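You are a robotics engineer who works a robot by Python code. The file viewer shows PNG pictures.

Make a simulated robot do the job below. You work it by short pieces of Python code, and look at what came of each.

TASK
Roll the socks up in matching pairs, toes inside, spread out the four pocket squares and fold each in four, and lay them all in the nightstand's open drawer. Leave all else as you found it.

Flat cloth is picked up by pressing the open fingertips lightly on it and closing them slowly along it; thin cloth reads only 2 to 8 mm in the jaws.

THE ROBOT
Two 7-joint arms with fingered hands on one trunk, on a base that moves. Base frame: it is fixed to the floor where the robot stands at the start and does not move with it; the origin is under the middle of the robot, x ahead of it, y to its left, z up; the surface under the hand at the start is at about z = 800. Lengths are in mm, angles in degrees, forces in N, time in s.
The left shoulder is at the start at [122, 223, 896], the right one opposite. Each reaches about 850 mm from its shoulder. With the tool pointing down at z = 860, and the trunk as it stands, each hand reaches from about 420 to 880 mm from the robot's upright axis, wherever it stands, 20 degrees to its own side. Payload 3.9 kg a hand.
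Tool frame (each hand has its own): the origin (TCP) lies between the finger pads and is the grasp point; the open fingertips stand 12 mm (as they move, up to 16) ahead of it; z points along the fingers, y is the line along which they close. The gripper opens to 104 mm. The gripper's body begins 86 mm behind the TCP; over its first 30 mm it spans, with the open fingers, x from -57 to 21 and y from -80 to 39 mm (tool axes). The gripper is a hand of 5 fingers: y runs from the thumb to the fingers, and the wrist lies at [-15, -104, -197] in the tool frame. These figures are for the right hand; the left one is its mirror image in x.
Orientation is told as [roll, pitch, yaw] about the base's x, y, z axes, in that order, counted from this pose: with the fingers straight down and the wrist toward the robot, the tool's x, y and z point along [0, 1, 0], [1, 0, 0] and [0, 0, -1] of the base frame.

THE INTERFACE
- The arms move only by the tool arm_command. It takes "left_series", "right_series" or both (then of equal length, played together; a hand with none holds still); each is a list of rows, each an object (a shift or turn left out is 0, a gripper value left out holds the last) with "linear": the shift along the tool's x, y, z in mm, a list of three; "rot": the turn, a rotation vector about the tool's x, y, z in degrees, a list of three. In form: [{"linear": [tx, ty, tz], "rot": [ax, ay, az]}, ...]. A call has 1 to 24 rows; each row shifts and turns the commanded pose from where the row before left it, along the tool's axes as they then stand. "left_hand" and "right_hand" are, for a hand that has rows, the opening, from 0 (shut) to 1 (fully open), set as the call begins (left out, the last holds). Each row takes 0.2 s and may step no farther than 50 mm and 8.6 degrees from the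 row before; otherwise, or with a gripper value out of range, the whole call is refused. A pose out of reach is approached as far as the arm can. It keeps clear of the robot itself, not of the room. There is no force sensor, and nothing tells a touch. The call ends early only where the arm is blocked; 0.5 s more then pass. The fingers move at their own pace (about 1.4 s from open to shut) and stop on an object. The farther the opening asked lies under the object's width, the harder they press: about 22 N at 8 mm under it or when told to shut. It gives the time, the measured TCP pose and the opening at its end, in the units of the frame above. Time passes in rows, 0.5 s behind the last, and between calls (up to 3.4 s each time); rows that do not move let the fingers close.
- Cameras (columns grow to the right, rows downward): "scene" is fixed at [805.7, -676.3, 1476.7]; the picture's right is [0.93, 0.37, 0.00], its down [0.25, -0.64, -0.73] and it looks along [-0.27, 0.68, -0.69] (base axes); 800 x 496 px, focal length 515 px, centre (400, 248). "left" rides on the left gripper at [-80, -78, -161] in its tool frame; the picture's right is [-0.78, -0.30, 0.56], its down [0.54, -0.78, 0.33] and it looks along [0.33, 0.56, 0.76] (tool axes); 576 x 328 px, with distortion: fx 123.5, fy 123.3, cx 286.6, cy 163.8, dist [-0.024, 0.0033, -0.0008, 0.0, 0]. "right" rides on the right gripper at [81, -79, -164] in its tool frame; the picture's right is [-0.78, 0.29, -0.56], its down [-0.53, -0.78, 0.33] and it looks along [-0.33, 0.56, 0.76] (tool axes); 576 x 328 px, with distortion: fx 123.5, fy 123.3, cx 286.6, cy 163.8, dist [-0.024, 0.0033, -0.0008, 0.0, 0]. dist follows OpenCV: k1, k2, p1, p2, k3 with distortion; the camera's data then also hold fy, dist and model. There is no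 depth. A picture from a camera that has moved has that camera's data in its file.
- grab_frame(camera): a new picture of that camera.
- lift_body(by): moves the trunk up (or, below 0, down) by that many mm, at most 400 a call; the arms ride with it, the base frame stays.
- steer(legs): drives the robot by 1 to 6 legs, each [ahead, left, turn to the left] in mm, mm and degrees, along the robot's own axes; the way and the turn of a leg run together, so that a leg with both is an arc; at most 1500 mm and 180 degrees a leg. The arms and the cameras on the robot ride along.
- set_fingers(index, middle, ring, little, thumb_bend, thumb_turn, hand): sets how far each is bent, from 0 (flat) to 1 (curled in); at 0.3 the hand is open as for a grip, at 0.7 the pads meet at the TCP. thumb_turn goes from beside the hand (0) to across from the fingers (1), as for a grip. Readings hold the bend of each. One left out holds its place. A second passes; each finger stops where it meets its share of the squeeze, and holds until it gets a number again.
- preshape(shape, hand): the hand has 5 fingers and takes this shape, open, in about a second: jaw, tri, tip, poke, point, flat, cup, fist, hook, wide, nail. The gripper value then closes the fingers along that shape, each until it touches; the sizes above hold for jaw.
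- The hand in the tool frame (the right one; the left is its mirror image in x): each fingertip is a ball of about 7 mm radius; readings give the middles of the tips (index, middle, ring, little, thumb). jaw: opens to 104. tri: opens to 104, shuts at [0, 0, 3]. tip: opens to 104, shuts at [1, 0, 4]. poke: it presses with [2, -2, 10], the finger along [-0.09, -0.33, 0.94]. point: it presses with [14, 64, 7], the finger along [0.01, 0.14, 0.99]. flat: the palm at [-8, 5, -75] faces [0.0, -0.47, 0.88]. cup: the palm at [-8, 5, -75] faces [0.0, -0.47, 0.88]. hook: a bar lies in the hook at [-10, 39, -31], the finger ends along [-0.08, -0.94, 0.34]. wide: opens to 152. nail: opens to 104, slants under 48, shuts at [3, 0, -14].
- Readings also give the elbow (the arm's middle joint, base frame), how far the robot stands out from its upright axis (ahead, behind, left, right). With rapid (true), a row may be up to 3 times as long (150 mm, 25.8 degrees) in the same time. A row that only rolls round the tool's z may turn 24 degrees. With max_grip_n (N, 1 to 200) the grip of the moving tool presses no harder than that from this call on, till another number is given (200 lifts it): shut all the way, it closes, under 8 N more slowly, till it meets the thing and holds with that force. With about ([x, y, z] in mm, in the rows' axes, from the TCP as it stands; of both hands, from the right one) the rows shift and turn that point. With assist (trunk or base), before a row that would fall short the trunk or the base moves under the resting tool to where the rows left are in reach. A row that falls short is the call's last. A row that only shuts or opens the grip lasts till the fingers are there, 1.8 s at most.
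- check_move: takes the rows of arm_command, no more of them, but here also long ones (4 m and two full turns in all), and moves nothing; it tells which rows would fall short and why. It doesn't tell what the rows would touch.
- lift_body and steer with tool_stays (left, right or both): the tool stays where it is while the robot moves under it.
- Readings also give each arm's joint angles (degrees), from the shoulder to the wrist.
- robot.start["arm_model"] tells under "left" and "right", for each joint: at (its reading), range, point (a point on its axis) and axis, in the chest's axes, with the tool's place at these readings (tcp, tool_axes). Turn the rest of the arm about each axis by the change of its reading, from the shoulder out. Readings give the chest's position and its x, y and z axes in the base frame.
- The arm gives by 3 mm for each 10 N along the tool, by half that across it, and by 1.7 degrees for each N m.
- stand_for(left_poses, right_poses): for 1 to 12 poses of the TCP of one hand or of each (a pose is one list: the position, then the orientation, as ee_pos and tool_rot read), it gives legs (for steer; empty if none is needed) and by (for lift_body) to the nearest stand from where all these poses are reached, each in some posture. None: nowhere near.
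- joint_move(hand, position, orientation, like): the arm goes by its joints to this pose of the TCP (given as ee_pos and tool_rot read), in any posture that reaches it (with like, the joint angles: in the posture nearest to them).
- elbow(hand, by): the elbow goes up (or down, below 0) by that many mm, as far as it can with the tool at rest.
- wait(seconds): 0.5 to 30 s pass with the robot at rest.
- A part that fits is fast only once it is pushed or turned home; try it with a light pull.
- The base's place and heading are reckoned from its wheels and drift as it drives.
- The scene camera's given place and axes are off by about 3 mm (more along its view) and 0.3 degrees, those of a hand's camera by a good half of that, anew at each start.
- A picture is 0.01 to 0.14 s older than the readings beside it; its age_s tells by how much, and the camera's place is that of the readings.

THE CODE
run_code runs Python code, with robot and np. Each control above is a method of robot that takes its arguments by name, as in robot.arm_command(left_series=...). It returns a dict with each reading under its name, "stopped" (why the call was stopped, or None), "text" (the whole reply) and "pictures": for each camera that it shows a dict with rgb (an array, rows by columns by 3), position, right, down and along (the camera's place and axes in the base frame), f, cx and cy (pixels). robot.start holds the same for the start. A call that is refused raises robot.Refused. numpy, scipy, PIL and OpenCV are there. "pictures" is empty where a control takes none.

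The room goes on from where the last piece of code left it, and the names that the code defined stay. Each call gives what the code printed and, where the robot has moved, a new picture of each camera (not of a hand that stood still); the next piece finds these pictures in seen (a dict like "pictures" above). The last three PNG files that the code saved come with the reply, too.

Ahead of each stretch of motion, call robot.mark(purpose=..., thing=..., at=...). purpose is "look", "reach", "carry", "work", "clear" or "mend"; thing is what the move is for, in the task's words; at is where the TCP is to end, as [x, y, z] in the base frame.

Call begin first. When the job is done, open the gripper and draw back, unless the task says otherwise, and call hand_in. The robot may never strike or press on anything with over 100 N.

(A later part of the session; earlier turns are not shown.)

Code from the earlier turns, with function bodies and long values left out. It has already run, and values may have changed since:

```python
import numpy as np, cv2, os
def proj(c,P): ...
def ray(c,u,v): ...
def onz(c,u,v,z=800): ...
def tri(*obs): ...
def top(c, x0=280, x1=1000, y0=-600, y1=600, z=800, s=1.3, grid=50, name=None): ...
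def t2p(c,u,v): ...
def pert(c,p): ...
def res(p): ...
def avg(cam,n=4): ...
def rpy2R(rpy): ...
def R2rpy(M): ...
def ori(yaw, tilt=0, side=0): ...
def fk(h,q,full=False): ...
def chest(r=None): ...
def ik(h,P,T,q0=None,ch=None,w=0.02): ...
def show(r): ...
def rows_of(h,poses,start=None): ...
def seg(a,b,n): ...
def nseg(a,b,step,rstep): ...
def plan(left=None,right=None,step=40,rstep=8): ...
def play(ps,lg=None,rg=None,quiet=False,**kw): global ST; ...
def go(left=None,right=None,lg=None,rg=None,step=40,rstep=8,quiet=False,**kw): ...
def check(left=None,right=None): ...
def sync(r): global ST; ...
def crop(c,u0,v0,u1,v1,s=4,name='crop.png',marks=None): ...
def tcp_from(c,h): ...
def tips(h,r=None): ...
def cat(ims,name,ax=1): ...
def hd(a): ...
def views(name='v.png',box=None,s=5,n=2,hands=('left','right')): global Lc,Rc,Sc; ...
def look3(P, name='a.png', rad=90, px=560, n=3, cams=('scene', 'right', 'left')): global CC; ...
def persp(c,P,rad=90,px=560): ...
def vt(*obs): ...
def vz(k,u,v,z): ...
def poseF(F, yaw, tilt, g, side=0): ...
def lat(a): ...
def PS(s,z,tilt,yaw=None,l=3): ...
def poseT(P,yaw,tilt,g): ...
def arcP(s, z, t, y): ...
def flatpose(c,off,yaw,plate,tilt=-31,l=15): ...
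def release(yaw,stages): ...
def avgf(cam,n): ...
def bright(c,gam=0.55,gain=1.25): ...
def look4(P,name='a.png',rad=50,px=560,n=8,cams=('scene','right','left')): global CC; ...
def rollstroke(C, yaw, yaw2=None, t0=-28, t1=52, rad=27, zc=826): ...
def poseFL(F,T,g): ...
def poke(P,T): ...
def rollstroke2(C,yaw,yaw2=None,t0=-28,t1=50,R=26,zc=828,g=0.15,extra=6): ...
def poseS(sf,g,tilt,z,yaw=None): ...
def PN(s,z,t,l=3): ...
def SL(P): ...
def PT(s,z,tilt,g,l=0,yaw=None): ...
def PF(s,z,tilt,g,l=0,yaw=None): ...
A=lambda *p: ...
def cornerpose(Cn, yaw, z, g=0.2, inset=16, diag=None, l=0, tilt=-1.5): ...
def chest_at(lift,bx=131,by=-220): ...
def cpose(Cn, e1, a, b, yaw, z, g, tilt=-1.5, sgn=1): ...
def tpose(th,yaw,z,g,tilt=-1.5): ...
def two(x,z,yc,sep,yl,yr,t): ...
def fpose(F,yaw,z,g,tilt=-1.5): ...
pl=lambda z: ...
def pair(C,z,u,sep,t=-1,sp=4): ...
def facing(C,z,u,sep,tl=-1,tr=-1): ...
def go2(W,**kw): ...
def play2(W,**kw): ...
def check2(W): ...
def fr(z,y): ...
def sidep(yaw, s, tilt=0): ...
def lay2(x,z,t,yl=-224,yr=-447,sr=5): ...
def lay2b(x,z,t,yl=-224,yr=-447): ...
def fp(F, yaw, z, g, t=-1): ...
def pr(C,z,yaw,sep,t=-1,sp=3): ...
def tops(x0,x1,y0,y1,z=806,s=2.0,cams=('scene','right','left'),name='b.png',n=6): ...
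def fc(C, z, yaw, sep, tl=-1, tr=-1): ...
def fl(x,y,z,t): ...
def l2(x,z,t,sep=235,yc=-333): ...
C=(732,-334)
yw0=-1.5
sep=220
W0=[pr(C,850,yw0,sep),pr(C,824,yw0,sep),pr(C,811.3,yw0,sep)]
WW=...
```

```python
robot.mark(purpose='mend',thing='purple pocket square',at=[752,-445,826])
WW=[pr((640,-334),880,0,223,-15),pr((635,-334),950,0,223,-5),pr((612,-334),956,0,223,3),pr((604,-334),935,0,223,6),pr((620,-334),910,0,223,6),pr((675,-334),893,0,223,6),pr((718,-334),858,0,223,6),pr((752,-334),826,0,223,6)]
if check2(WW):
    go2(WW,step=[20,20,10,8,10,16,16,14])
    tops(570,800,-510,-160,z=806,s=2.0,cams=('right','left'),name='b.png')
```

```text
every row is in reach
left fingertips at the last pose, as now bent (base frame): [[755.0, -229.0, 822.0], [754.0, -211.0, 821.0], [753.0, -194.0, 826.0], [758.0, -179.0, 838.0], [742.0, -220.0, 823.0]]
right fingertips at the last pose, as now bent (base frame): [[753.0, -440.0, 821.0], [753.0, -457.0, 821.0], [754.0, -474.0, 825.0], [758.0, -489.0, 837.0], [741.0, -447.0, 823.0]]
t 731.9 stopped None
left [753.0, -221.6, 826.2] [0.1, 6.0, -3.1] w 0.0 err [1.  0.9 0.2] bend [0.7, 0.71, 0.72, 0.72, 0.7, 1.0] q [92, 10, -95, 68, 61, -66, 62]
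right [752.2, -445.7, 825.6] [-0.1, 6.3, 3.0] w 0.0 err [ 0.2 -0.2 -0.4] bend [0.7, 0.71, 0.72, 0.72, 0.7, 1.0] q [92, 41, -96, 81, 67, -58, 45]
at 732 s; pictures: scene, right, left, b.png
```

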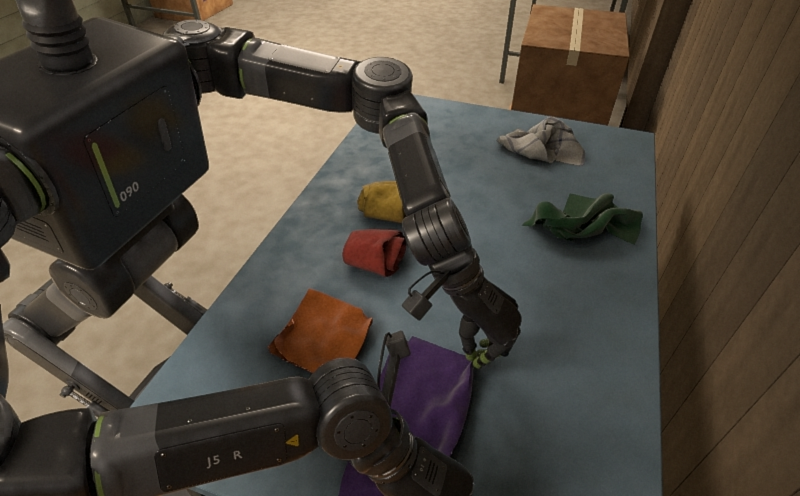

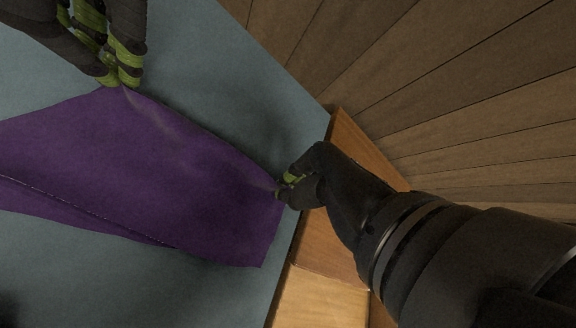

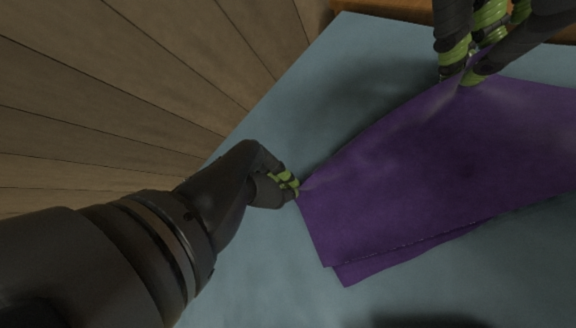

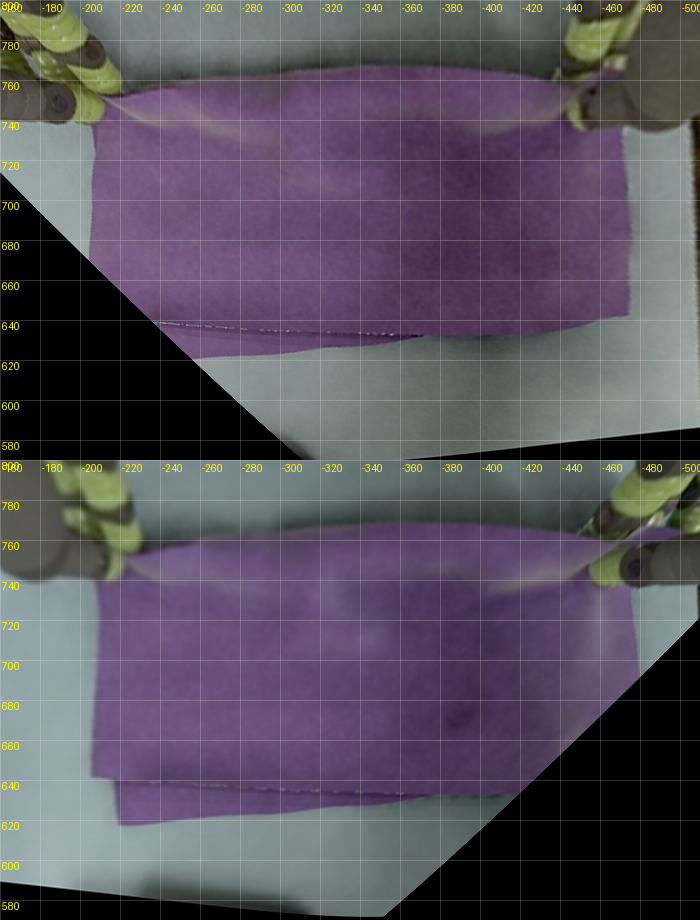

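```python
robot.mark(purpose='clear',thing='purple pocket square',at=[750,-420,910])
WW=[pr((752+dx,-334),826+dz,0,223,6) for dx,dz in ((2,1),(5,2),(8,6),(10,14),(10,27),(8,45))]
play2(WW,lg=.3,rg=.3,quiet=True)
WW=[((A(675,-250,900),ori(-55,-1)),(A(755,-420,910),ori(55,-1)))]
if check2(WW): go2(WW,lg=.58,rg=.58)
tops(590,810,-510,-160,s=2.4,cams=('right','left'))
for xx in (705,712): print(check2([fc((xx,-336),811.3,0,92)]))
```

```text
every row is in reach
left fingertips at the last pose, as now bent (base frame): [[684.0, -271.0, 896.0], [698.0, -262.0, 896.0], [712.0, -252.0, 900.0], [725.0, -245.0, 912.0], [662.0, -229.0, 897.0]]
right fingertips at the last pose, as now bent (base frame): [[764.0, -398.0, 906.0], [777.0, -409.0, 906.0], [792.0, -418.0, 910.0], [805.0, -425.0, 922.0], [742.0, -440.0, 906.0]]
t 735.4 stopped None
left [676.2, -248.6, 900.5] [0.0, -1.2, -55.4] w 59.1 err [1.2 1.4 0.5] bend [0.47, 0.47, 0.47, 0.47, 0.48, 1.0] q [93, 23, -87, 88, 81, -54, 11]
right [756.0, -419.6, 909.3] [0.1, -0.8, 55.3] w 59.7 err [ 1.   0.4 -0.7] bend [0.47, 0.47, 0.47, 0.47, 0.48, 1.0] q [91, 40, -80, 68, 103, -62, -32]
every row is in reach
left fingertips at the last pose, as now bent (base frame): [[654.0, -372.0, 808.0], [671.0, -372.0, 808.0], [688.0, -372.0, 812.0], [703.0, -375.0, 824.0], [660.0, -297.0, 808.0]]
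right fingertips at the last pose, as now bent (base frame): [[745.0, -299.0, 807.0], [762.0, -299.0, 807.0], [779.0, -299.0, 811.0], [793.0, -298.0, 823.0], [751.0, -374.0, 807.0]]
True
every row is in reach
left fingertips at the last pose, as now bent (base frame): [[660.0, -372.0, 808.0], [677.0, -372.0, 808.0], [694.0, -372.0, 812.0], [709.0, -375.0, 824.0], [667.0, -297.0, 808.0]]
right fingertips at the last pose, as now bent (base frame): [[752.0, -299.0, 807.0], [769.0, -299.0, 807.0], [786.0, -299.0, 811.0], [800.0, -298.0, 823.0], [758.0, -374.0, 807.0]]
True
at 735 s; pictures: scene, right, left, b.png
```

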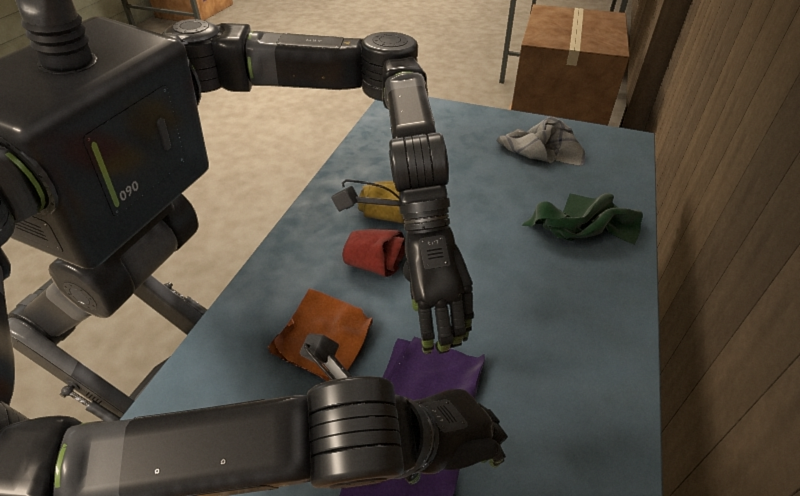

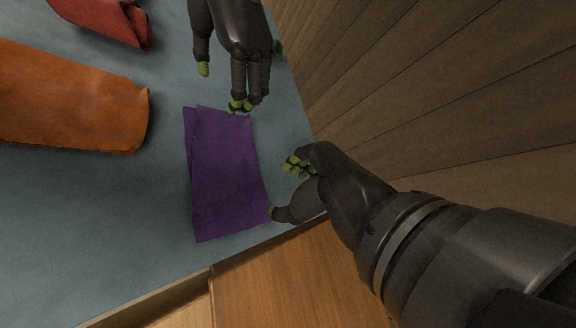

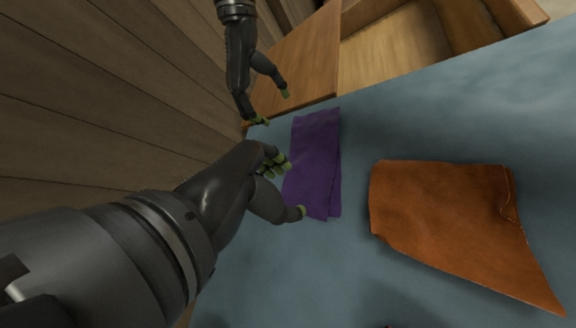

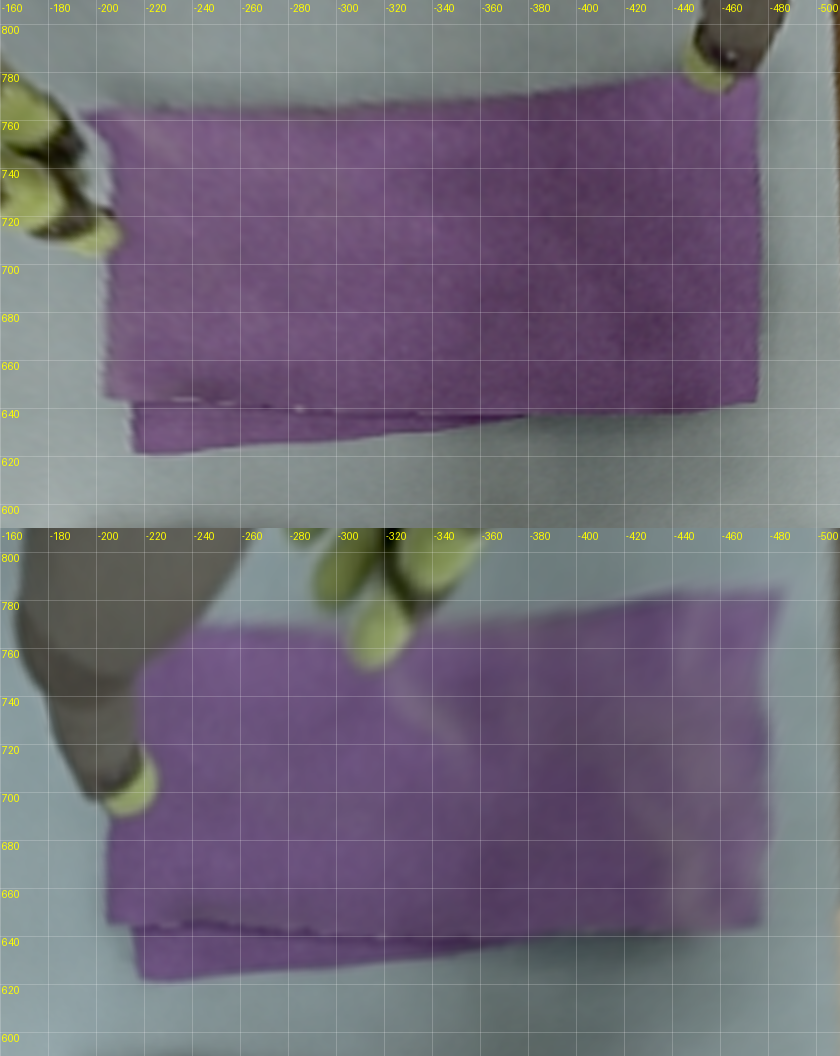

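```python
robot.mark(purpose='work',thing='purple pocket square',at=[752,-338,811])
C=(707,-340); yw0=2.5; sep=90
W0=[((A(665,-300,875),ori(-82,-1)),(A(765,-372,880),ori(88,-1))),fc(C,845,yw0,sep),fc(C,824,yw0,sep),fc(C,811.3,yw0,sep)]
if check2(W0):
    go2(W0,lg=.58,rg=.58,step=[36,25,14,7],quiet=True)
    play2([W0[-1]]*7,lg=0,rg=0,max_grip_n=7,quiet=True)
    play2([fc(C,811.3+dz,yw0,sep) for dz in (4,8,13,20,30,42)])
    look4(A(700,-340,825),'c.png',rad=130,px=640,n=5)
```

```text
every row is in reach
left fingertips at the last pose, as now bent (base frame): [[658.0, -378.0, 808.0], [675.0, -378.0, 808.0], [692.0, -377.0, 812.0], [707.0, -379.0, 824.0], [661.0, -303.0, 808.0]]
right fingertips at the last pose, as now bent (base frame): [[745.0, -302.0, 807.0], [762.0, -301.0, 807.0], [779.0, -300.0, 811.0], [793.0, -298.0, 823.0], [754.0, -376.0, 807.0]]
t 742.0 stopped None
left [662.6, -341.2, 853.7] [-0.1, -0.8, -87.6] w 0.0 err [0.6 0.8 0.4] bend [0.7, 0.71, 0.71, 0.72, 0.7, 1.0] q [86, 5, -81, 63, 98, -60, -36]
right [752.8, -337.8, 852.7] [0.2, -1.1, 92.4] w 0.0 err [ 0.8  0.2 -0.6] bend [0.7, 0.71, 0.72, 0.72, 0.69, 1.0] q [86, 19, -75, 40, 112, -80, -76]
at 744 s; pictures: scene, right, left, c.png
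```

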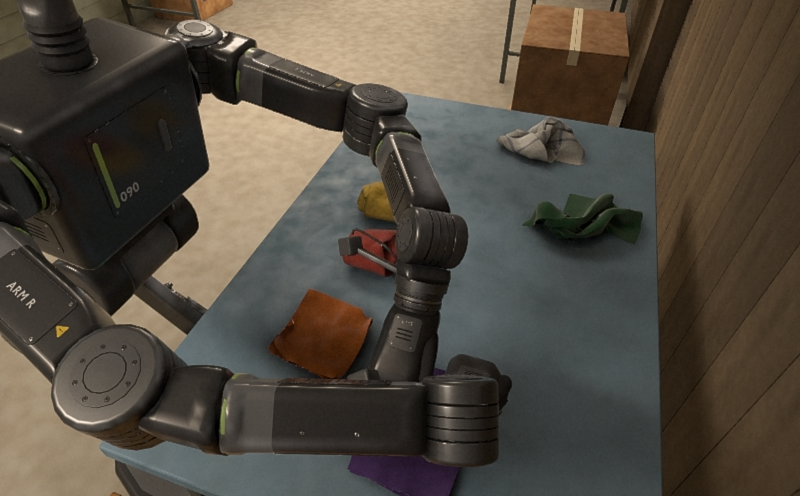

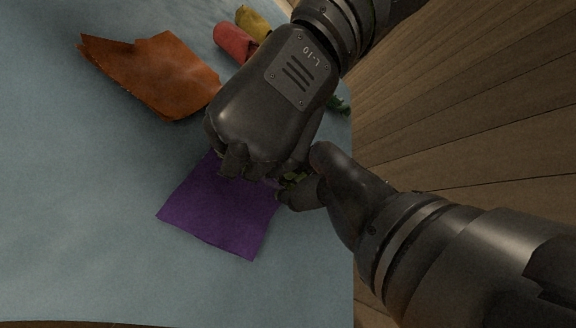

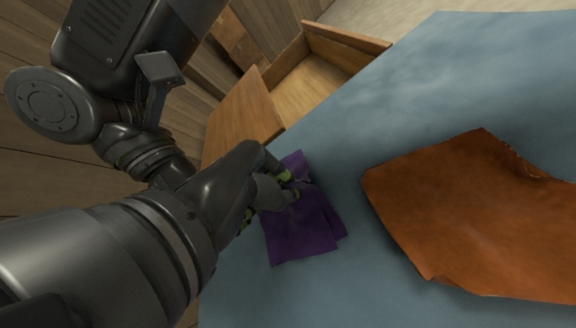

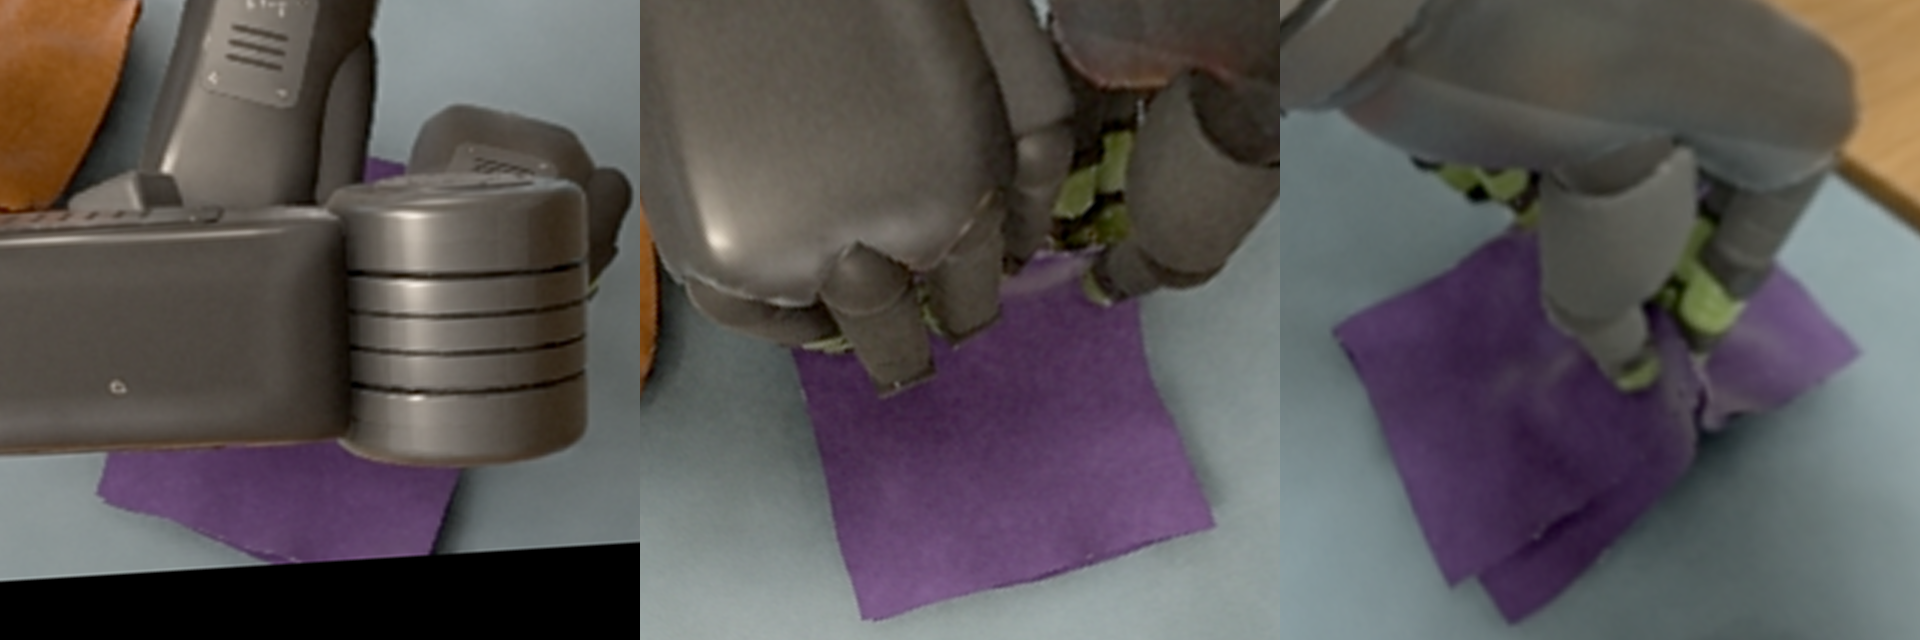

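```python
robot.mark(purpose='work',thing='purple pocket square',at=[710,-425,948])
WW=[fc((700,-350),905,2,90,-5,5),fl(680,-390,945,18),fl(665,-425,948,32)]
if check2(WW+[fl(665,-395,900,32),fl(665,-320,885,32),fl(665,-260,845,30),fl(665,-215,827,25)]):
    go2(WW,step=[16,14,12])
    robot.wait(seconds=0.5)
    look4(A(665,-430,885),'c.png',rad=120,px=640,n=5)
```

```text
every row is in reach
left fingertips at the last pose, as now bent (base frame): [[615.0, -217.0, 824.0], [632.0, -219.0, 824.0], [649.0, -215.0, 827.0], [664.0, -211.0, 839.0], [622.0, -205.0, 819.0]]
right fingertips at the last pose, as now bent (base frame): [[704.0, -214.0, 821.0], [721.0, -215.0, 820.0], [738.0, -216.0, 825.0], [752.0, -208.0, 836.0], [710.0, -228.0, 828.0]]
t 746.8 stopped None
left [621.0, -424.1, 948.6] [0.1, -31.8, -90.2] w 0.0 err [1.  0.9 0.6] bend [0.7, 0.71, 0.71, 0.72, 0.7, 1.0] q [78, 7, -69, 75, 106, -44, -42]
right [711.1, -425.1, 947.6] [-0.1, 32.2, 90.0] w 0.0 err [ 1.1 -0.1 -0.4] bend [0.7, 0.71, 0.72, 0.72, 0.69, 1.0] q [104, 26, -91, 62, 99, -92, -54]
at 748 s; pictures: scene, right, left, c.png
```

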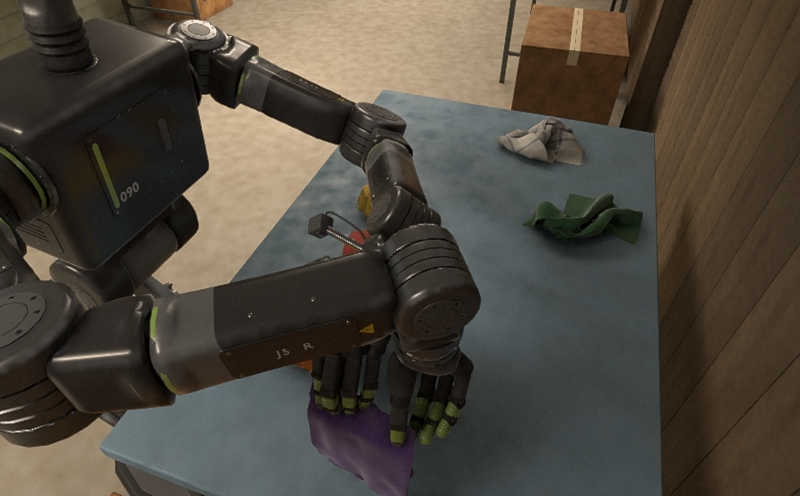

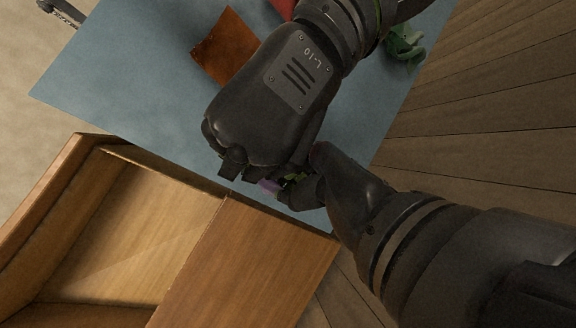

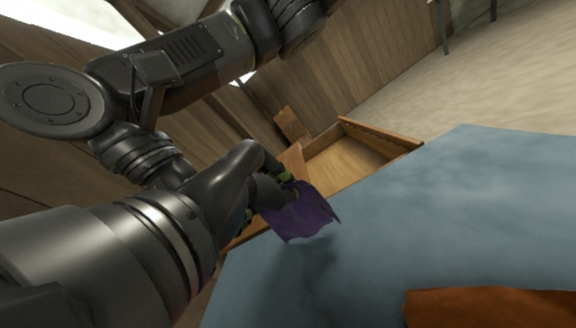

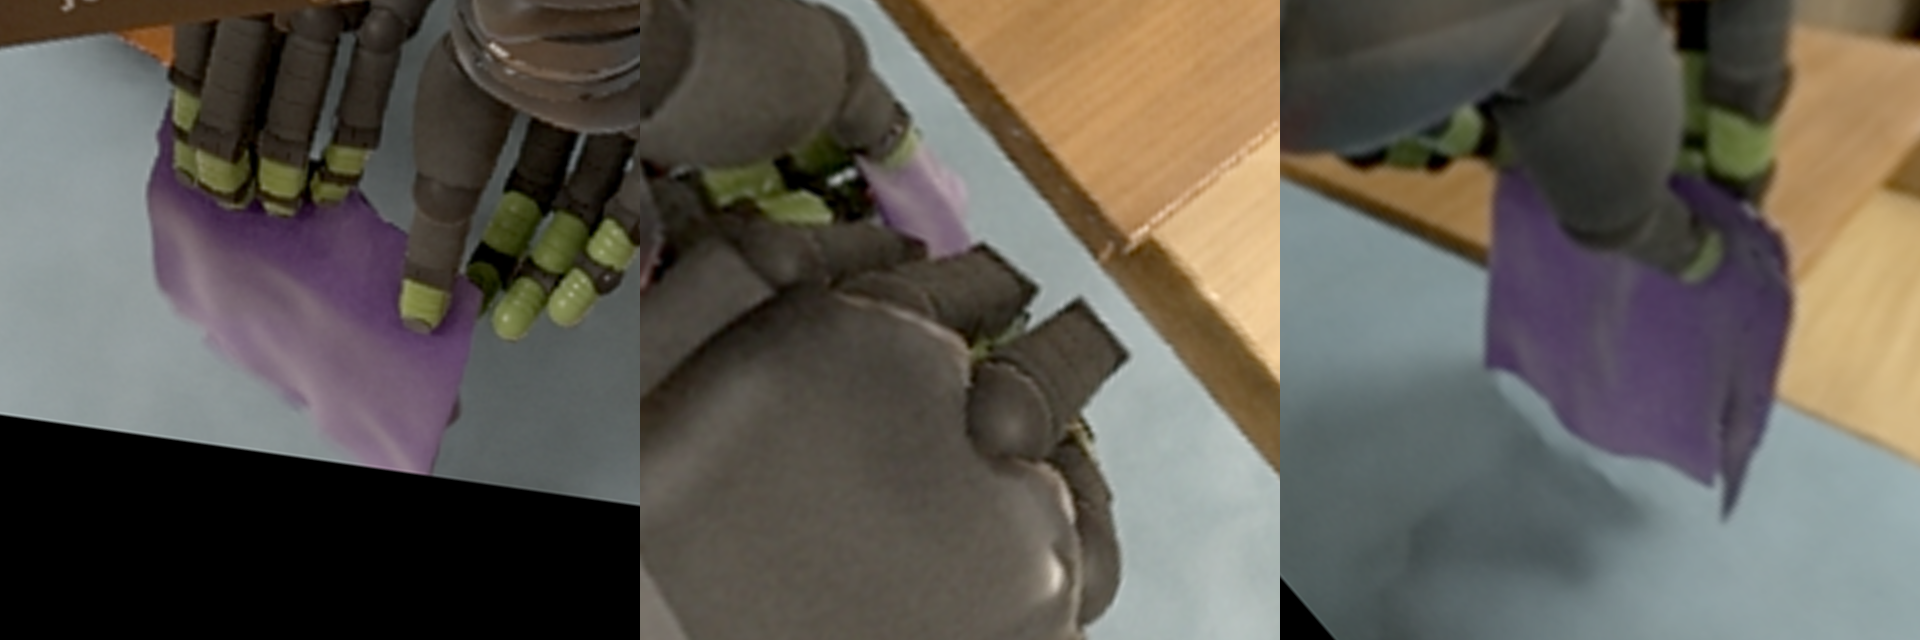

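```python
print(vt(('scene',460,412),('left',1488,365)))
for z in (850,835,820): print(z,np.round(vz('left',1712,485,z)),np.round(vz('left',1725,522,z)),np.round(vz('left',1488,365,z)))
```

```text
(array([ 721.1, -419. ,  839. ]), [1.1, 1.1])
850 [ 604. -415.  850.] [ 593. -405.  850.] [ 711. -412.  850.]
835 [ 609. -426.  835.] [ 597. -415.  835.] [ 724. -422.  835.]
820 [ 614. -438.  820.] [ 600. -425.  820.] [ 737. -433.  820.]
at 748 s; pictures: none, as the robot has not moved
```

```python
robot.mark(purpose='work',thing='purple pocket square',at=[718,-222,827])
WW=[fl(668,-418,925,32),fl(672,-392,898,32),fl(673,-325,884,32),fl(673,-268,846,30),fl(673,-222,827,25)]
if check2(WW):
    go2(WW,step=[12,14,16,16,14])
    look4(A(672,-280,815),'c.png',rad=120,px=640,n=5)
```

```text
every row is in reach
left fingertips at the last pose, as now bent (base frame): [[623.0, -224.0, 824.0], [640.0, -226.0, 824.0], [657.0, -221.0, 826.0], [672.0, -218.0, 839.0], [630.0, -212.0, 819.0]]
right fingertips at the last pose, as now bent (base frame): [[712.0, -221.0, 821.0], [729.0, -222.0, 821.0], [746.0, -223.0, 825.0], [760.0, -215.0, 836.0], [718.0, -235.0, 828.0]]
t 753.5 stopped None
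left [628.8, -221.5, 827.0] [-0.1, -25.1, -90.0] w 0.0 err [0.8 0.5 0. ] bend [0.7, 0.71, 0.71, 0.72, 0.7, 1.0] q [63, 31, -63, 83, 112, -54, -61]
right [718.4, -222.4, 825.9] [0.3, 25.1, 90.4] w 0.0 err [ 0.4 -0.4 -1.1] bend [0.7, 0.71, 0.72, 0.72, 0.69, 1.0] q [91, -1, -89, 40, 95, -79, -50]
at 754 s; pictures: scene, right, left, c.png
```

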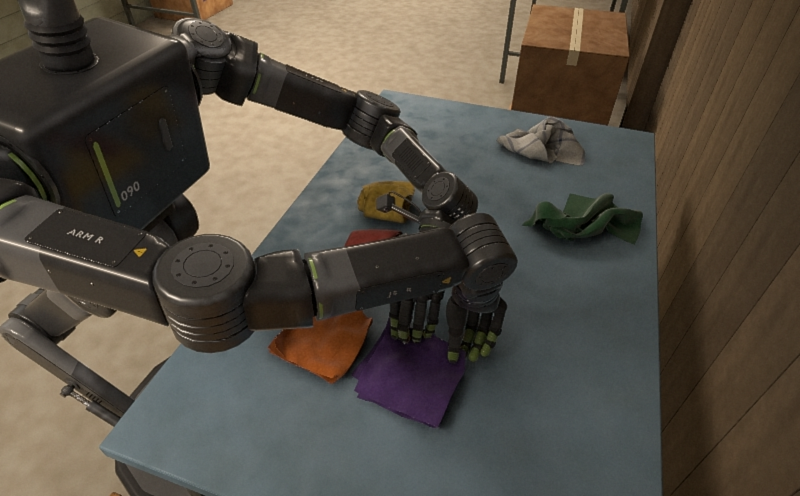

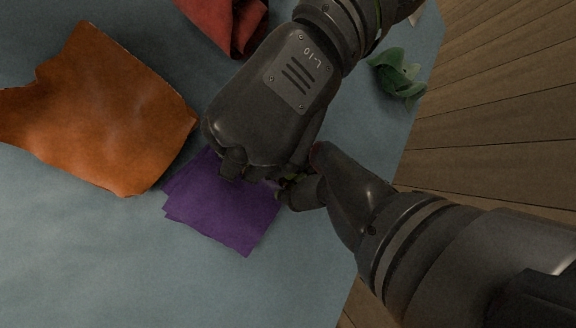

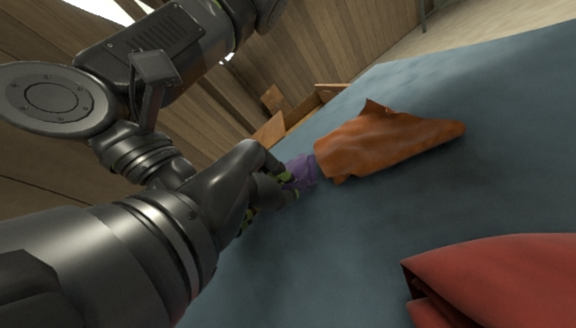

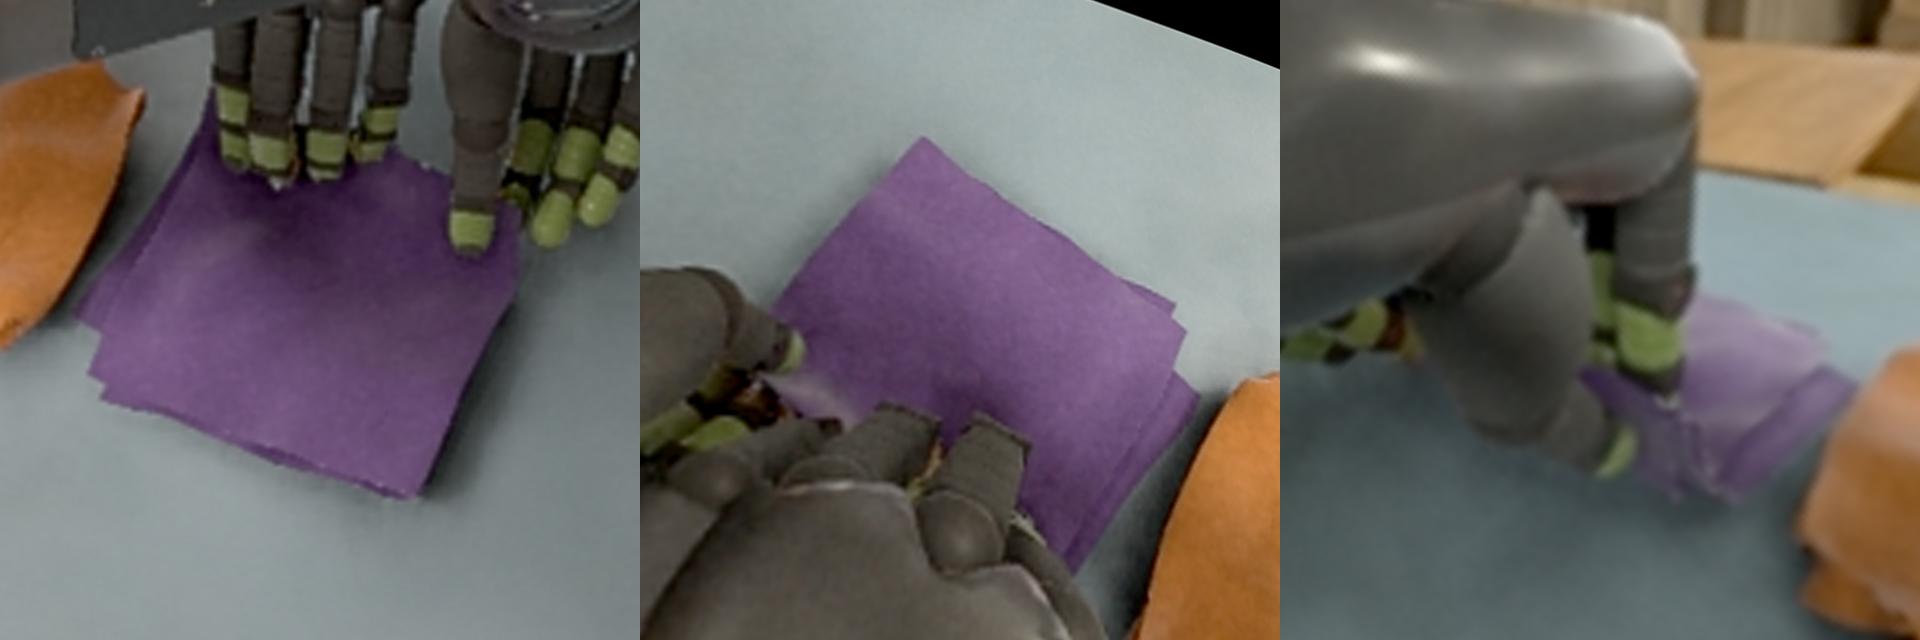

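```python
robot.mark(purpose='clear',thing='purple pocket square',at=[690,-390,950])
WW=[fl(673,-222+dy,827+dz,25-dt) for dy,dz,dt in ((2,2,0),(5,5,0),(9,10,1),(12,18,3),(14,32,6),(14,52,10))]
play2(WW,lg=.3,rg=.3,quiet=True)
WW=[((A(630,-150,925),ori(-70,-10)),(A(720,-260,920),ori(70,5))),((A(700,-10,950),ori(-30,-12)),(A(700,-390,950),ori(30,-12)))]
if check2(WW): go2(WW,lg=.5,rg=.5,quiet=True)
tops(560,780,-370,-150,z=810,s=2.6,cams=('right','left'),name='b.png')
robot.mark(purpose='reach',thing='green pocket square',at=[700,0,950])
r=robot.steer(legs=[[0,390,0]]); sync(r); print(r['robot x, y, heading'],r['stopped'],r['left_ee_pos'],r['right_ee_pos'],r['t'])
look4(A(860,200,820),'c.png',rad=145,px=660,n=10)
```

```text
every row is in reach
left fingertips at the last pose, as now bent (base frame): [[718.0, -26.0, 951.0], [727.0, -12.0, 951.0], [734.0, 3.0, 954.0], [741.0, 16.0, 967.0], [682.0, 2.0, 942.0]]
right fingertips at the last pose, as now bent (base frame): [[718.0, -373.0, 950.0], [726.0, -388.0, 950.0], [734.0, -403.0, 954.0], [741.0, -417.0, 966.0], [682.0, -401.0, 941.0]]
[130.4, 168.2, -0.7] None [709.3, 371.2, 950.2] [702.6, -8.6, 948.6] 761.1
at 761 s; pictures: scene, right, left, b.png, c.png
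```

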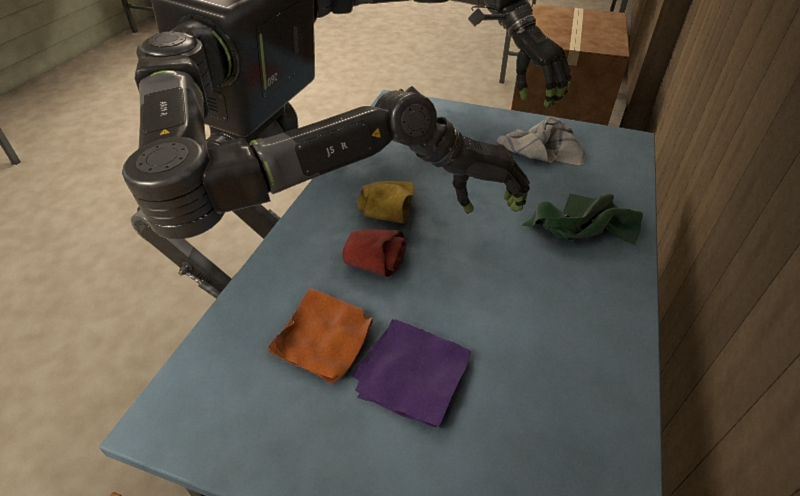

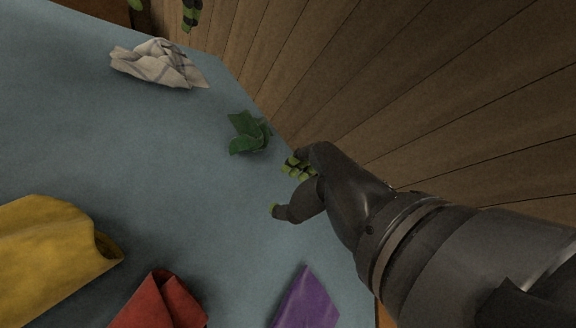

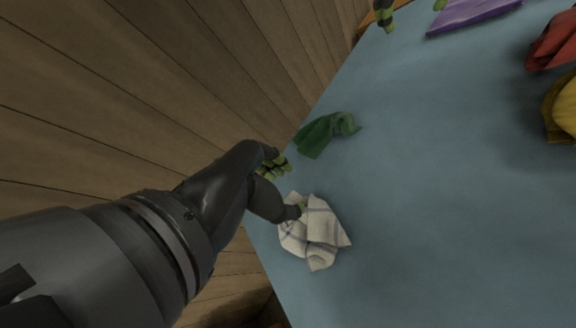

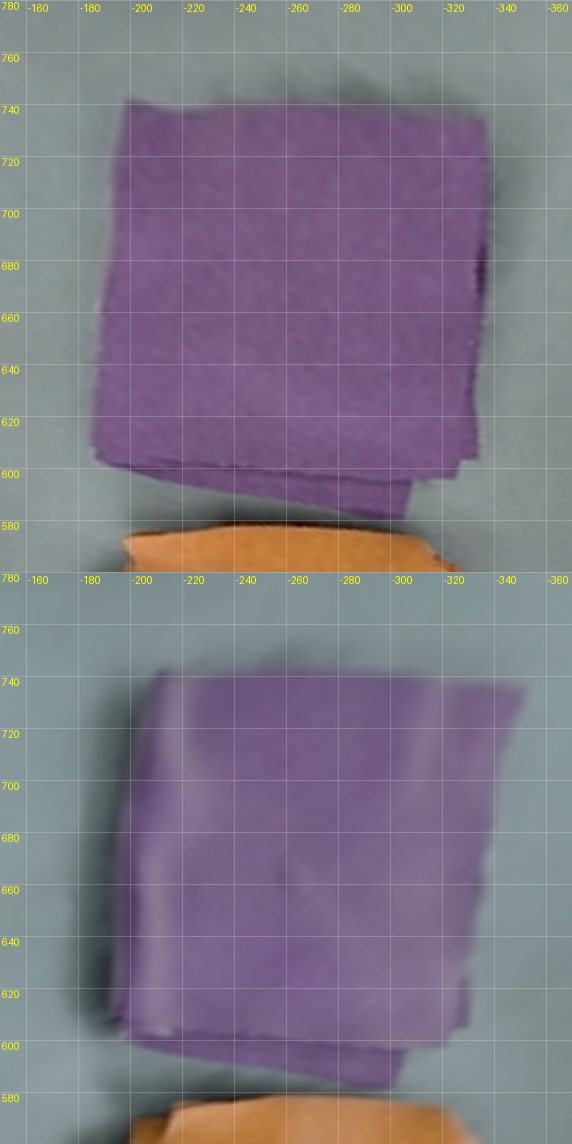

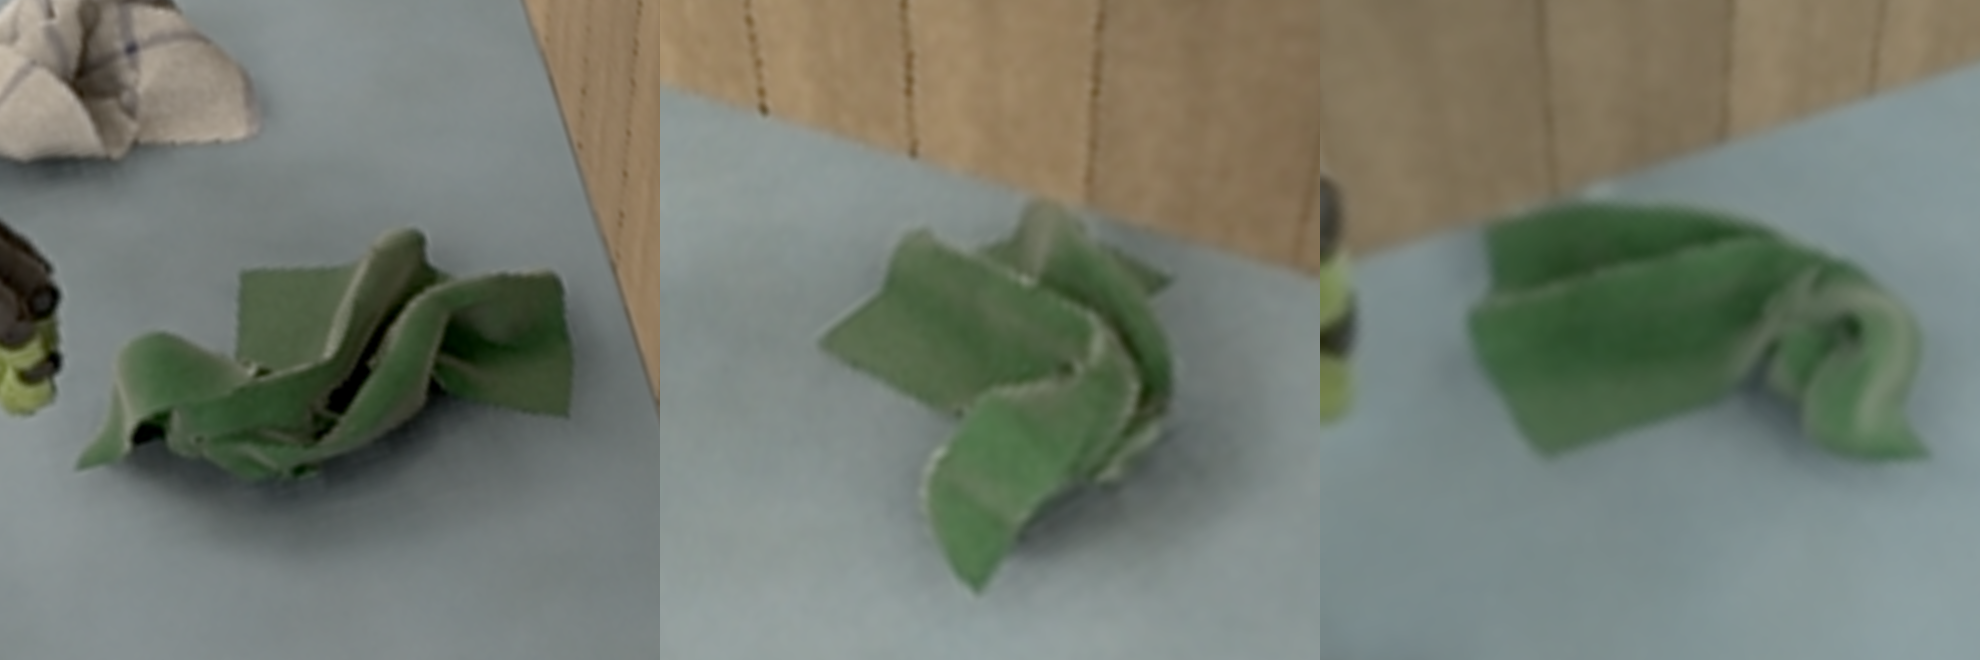

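```python
print('G1',vt(('scene',77,468),('right',980,593),('left',1930,456)))
print('G2',vt(('scene',240,272),('right',820,345),('left',1548,458)))
print('G2 hands only',vt(('right',820,345),('left',1548,458)),'scene only',np.round(vz('scene',240,272,804)))
print('G3',vt(('scene',570,415),('right',1175,280)))
print('ridge top',vt(('scene',410,230),('right',920,232),('left',1480,305)))
print('arch',vt(('scene',150,335),('right',930,470)))
tops(720,990,90,330,z=803,s=3.0,cams=('scene','left'),name='b.png',n=12)
```

```text
G1 (array([750.4, 132.1, 804.5]), [1.1, 0.6, 1.5])
G2 (array([822.9, 266.7, 806.9]), [1.3, 0.6, 1.1])
G2 hands only (array([822.9, 267.1, 807.8]), [0.5, 0.5]) scene only [822. 269. 804.]
G3 (array([961.2, 156. , 803.4]), [0.8, 0.8])
ridge top (array([899.5, 263.5, 829.1]), [1.4, 2.7, 2.0])
arch (array([777.4, 174.3, 830.4]), [8.9, 8.9])
at 761 s; pictures: b.png
```

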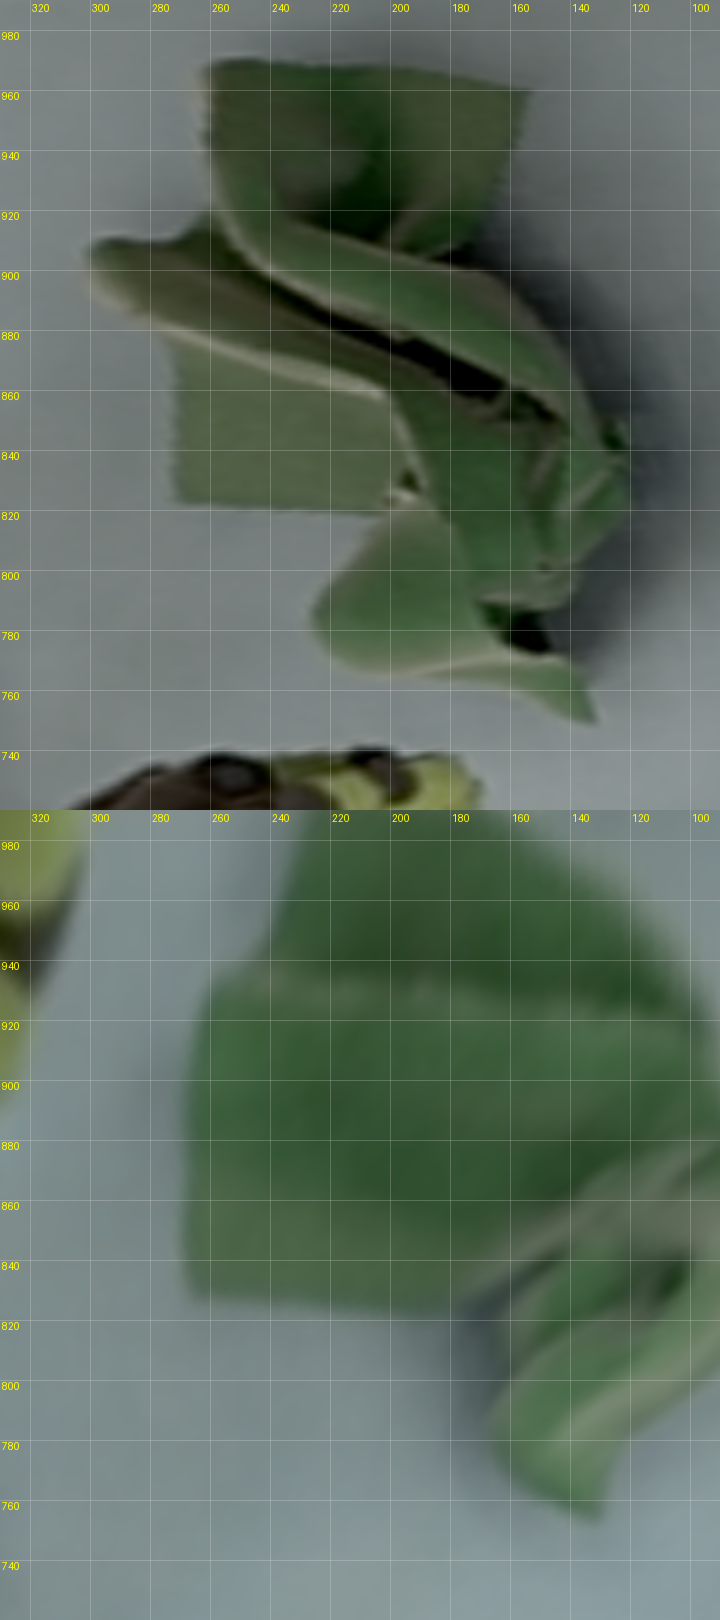

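```python
look4(A(780,160,820),'a.png',rad=55,px=640,n=16)
```

```text
at 761 s; pictures: a.png
```

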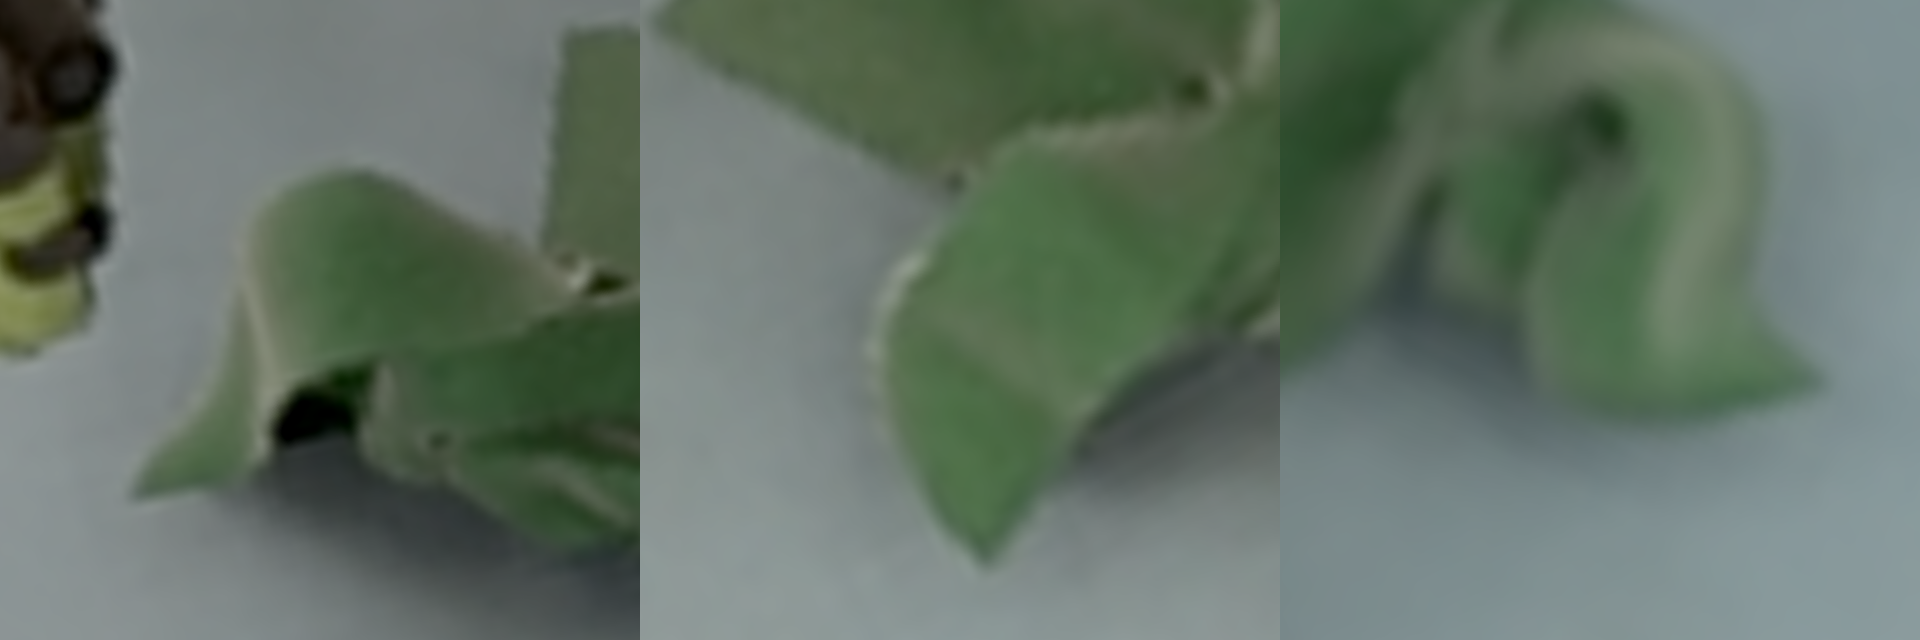

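```python
print(vt(('scene',350,170),('right',885,300)), vt(('scene',290,385),('right',1075,420)), vt(('scene',372,400),('right',1160,345)))
robot.mark(purpose='reach',thing='green pocket square',at=[781,152,831])
T=ori(-8,-1); P=A(781,152,831)
Rw=(A(690,-70,955),sidep(10,30,-6))
WW=[((A(770,190,900),ori(-14,-3)),Rw),((A(781,152,865),T),Rw),((P,T),Rw)]
if check2(WW):
    go2(WW,lg=.34,rg=.42,step=[40,24,10],quiet=True)
    play(dict(left=[(P,T)]*5),lg=0,max_grip_n=7,quiet=True)
    play(dict(left=[(P+A(0,0,dz),T) for dz in (4,8,14,22,32,44)]))
    look4(A(790,155,845),'a.png',rad=80,px=520,n=6)
```

```text
(array([779.8, 177.5, 828.5]), [9.8, 9.8]) (array([773.7, 133. , 823.1]), [3.7, 3.7]) (array([789.1, 126.1, 828.4]), [1.2, 1.2])
every row is in reach
left fingertips at the last pose, as now bent (base frame): [[812.0, 141.0, 828.0], [815.0, 158.0, 828.0], [818.0, 175.0, 831.0], [821.0, 190.0, 844.0], [747.0, 157.0, 828.0]]
right fingertips at the last pose, as now bent (base frame): [[721.0, -60.0, 958.0], [724.0, -74.0, 949.0], [728.0, -90.0, 944.0], [731.0, -109.0, 947.0], [656.0, -73.0, 949.0]]
t 768.1 stopped None
left [780.7, 152.1, 876.0] [0.1, -1.0, -8.0] w 0.0 err [-0.3  0.1  1. ] bend [0.7, 0.71, 0.72, 0.72, 0.7, 1.0] q [86, 10, -78, 69, 47, -71, 53]
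right [690.1, -71.1, 954.8] [30.1, -5.4, 7.1] w 43.9 err [ 0.1 -1.1 -0.2] bend [0.53, 0.53, 0.53, 0.53, 0.52, 1.0] q [88, 64, -78, 99, 92, -44, 33]
at 768 s; pictures: scene, right, left, a.png
```

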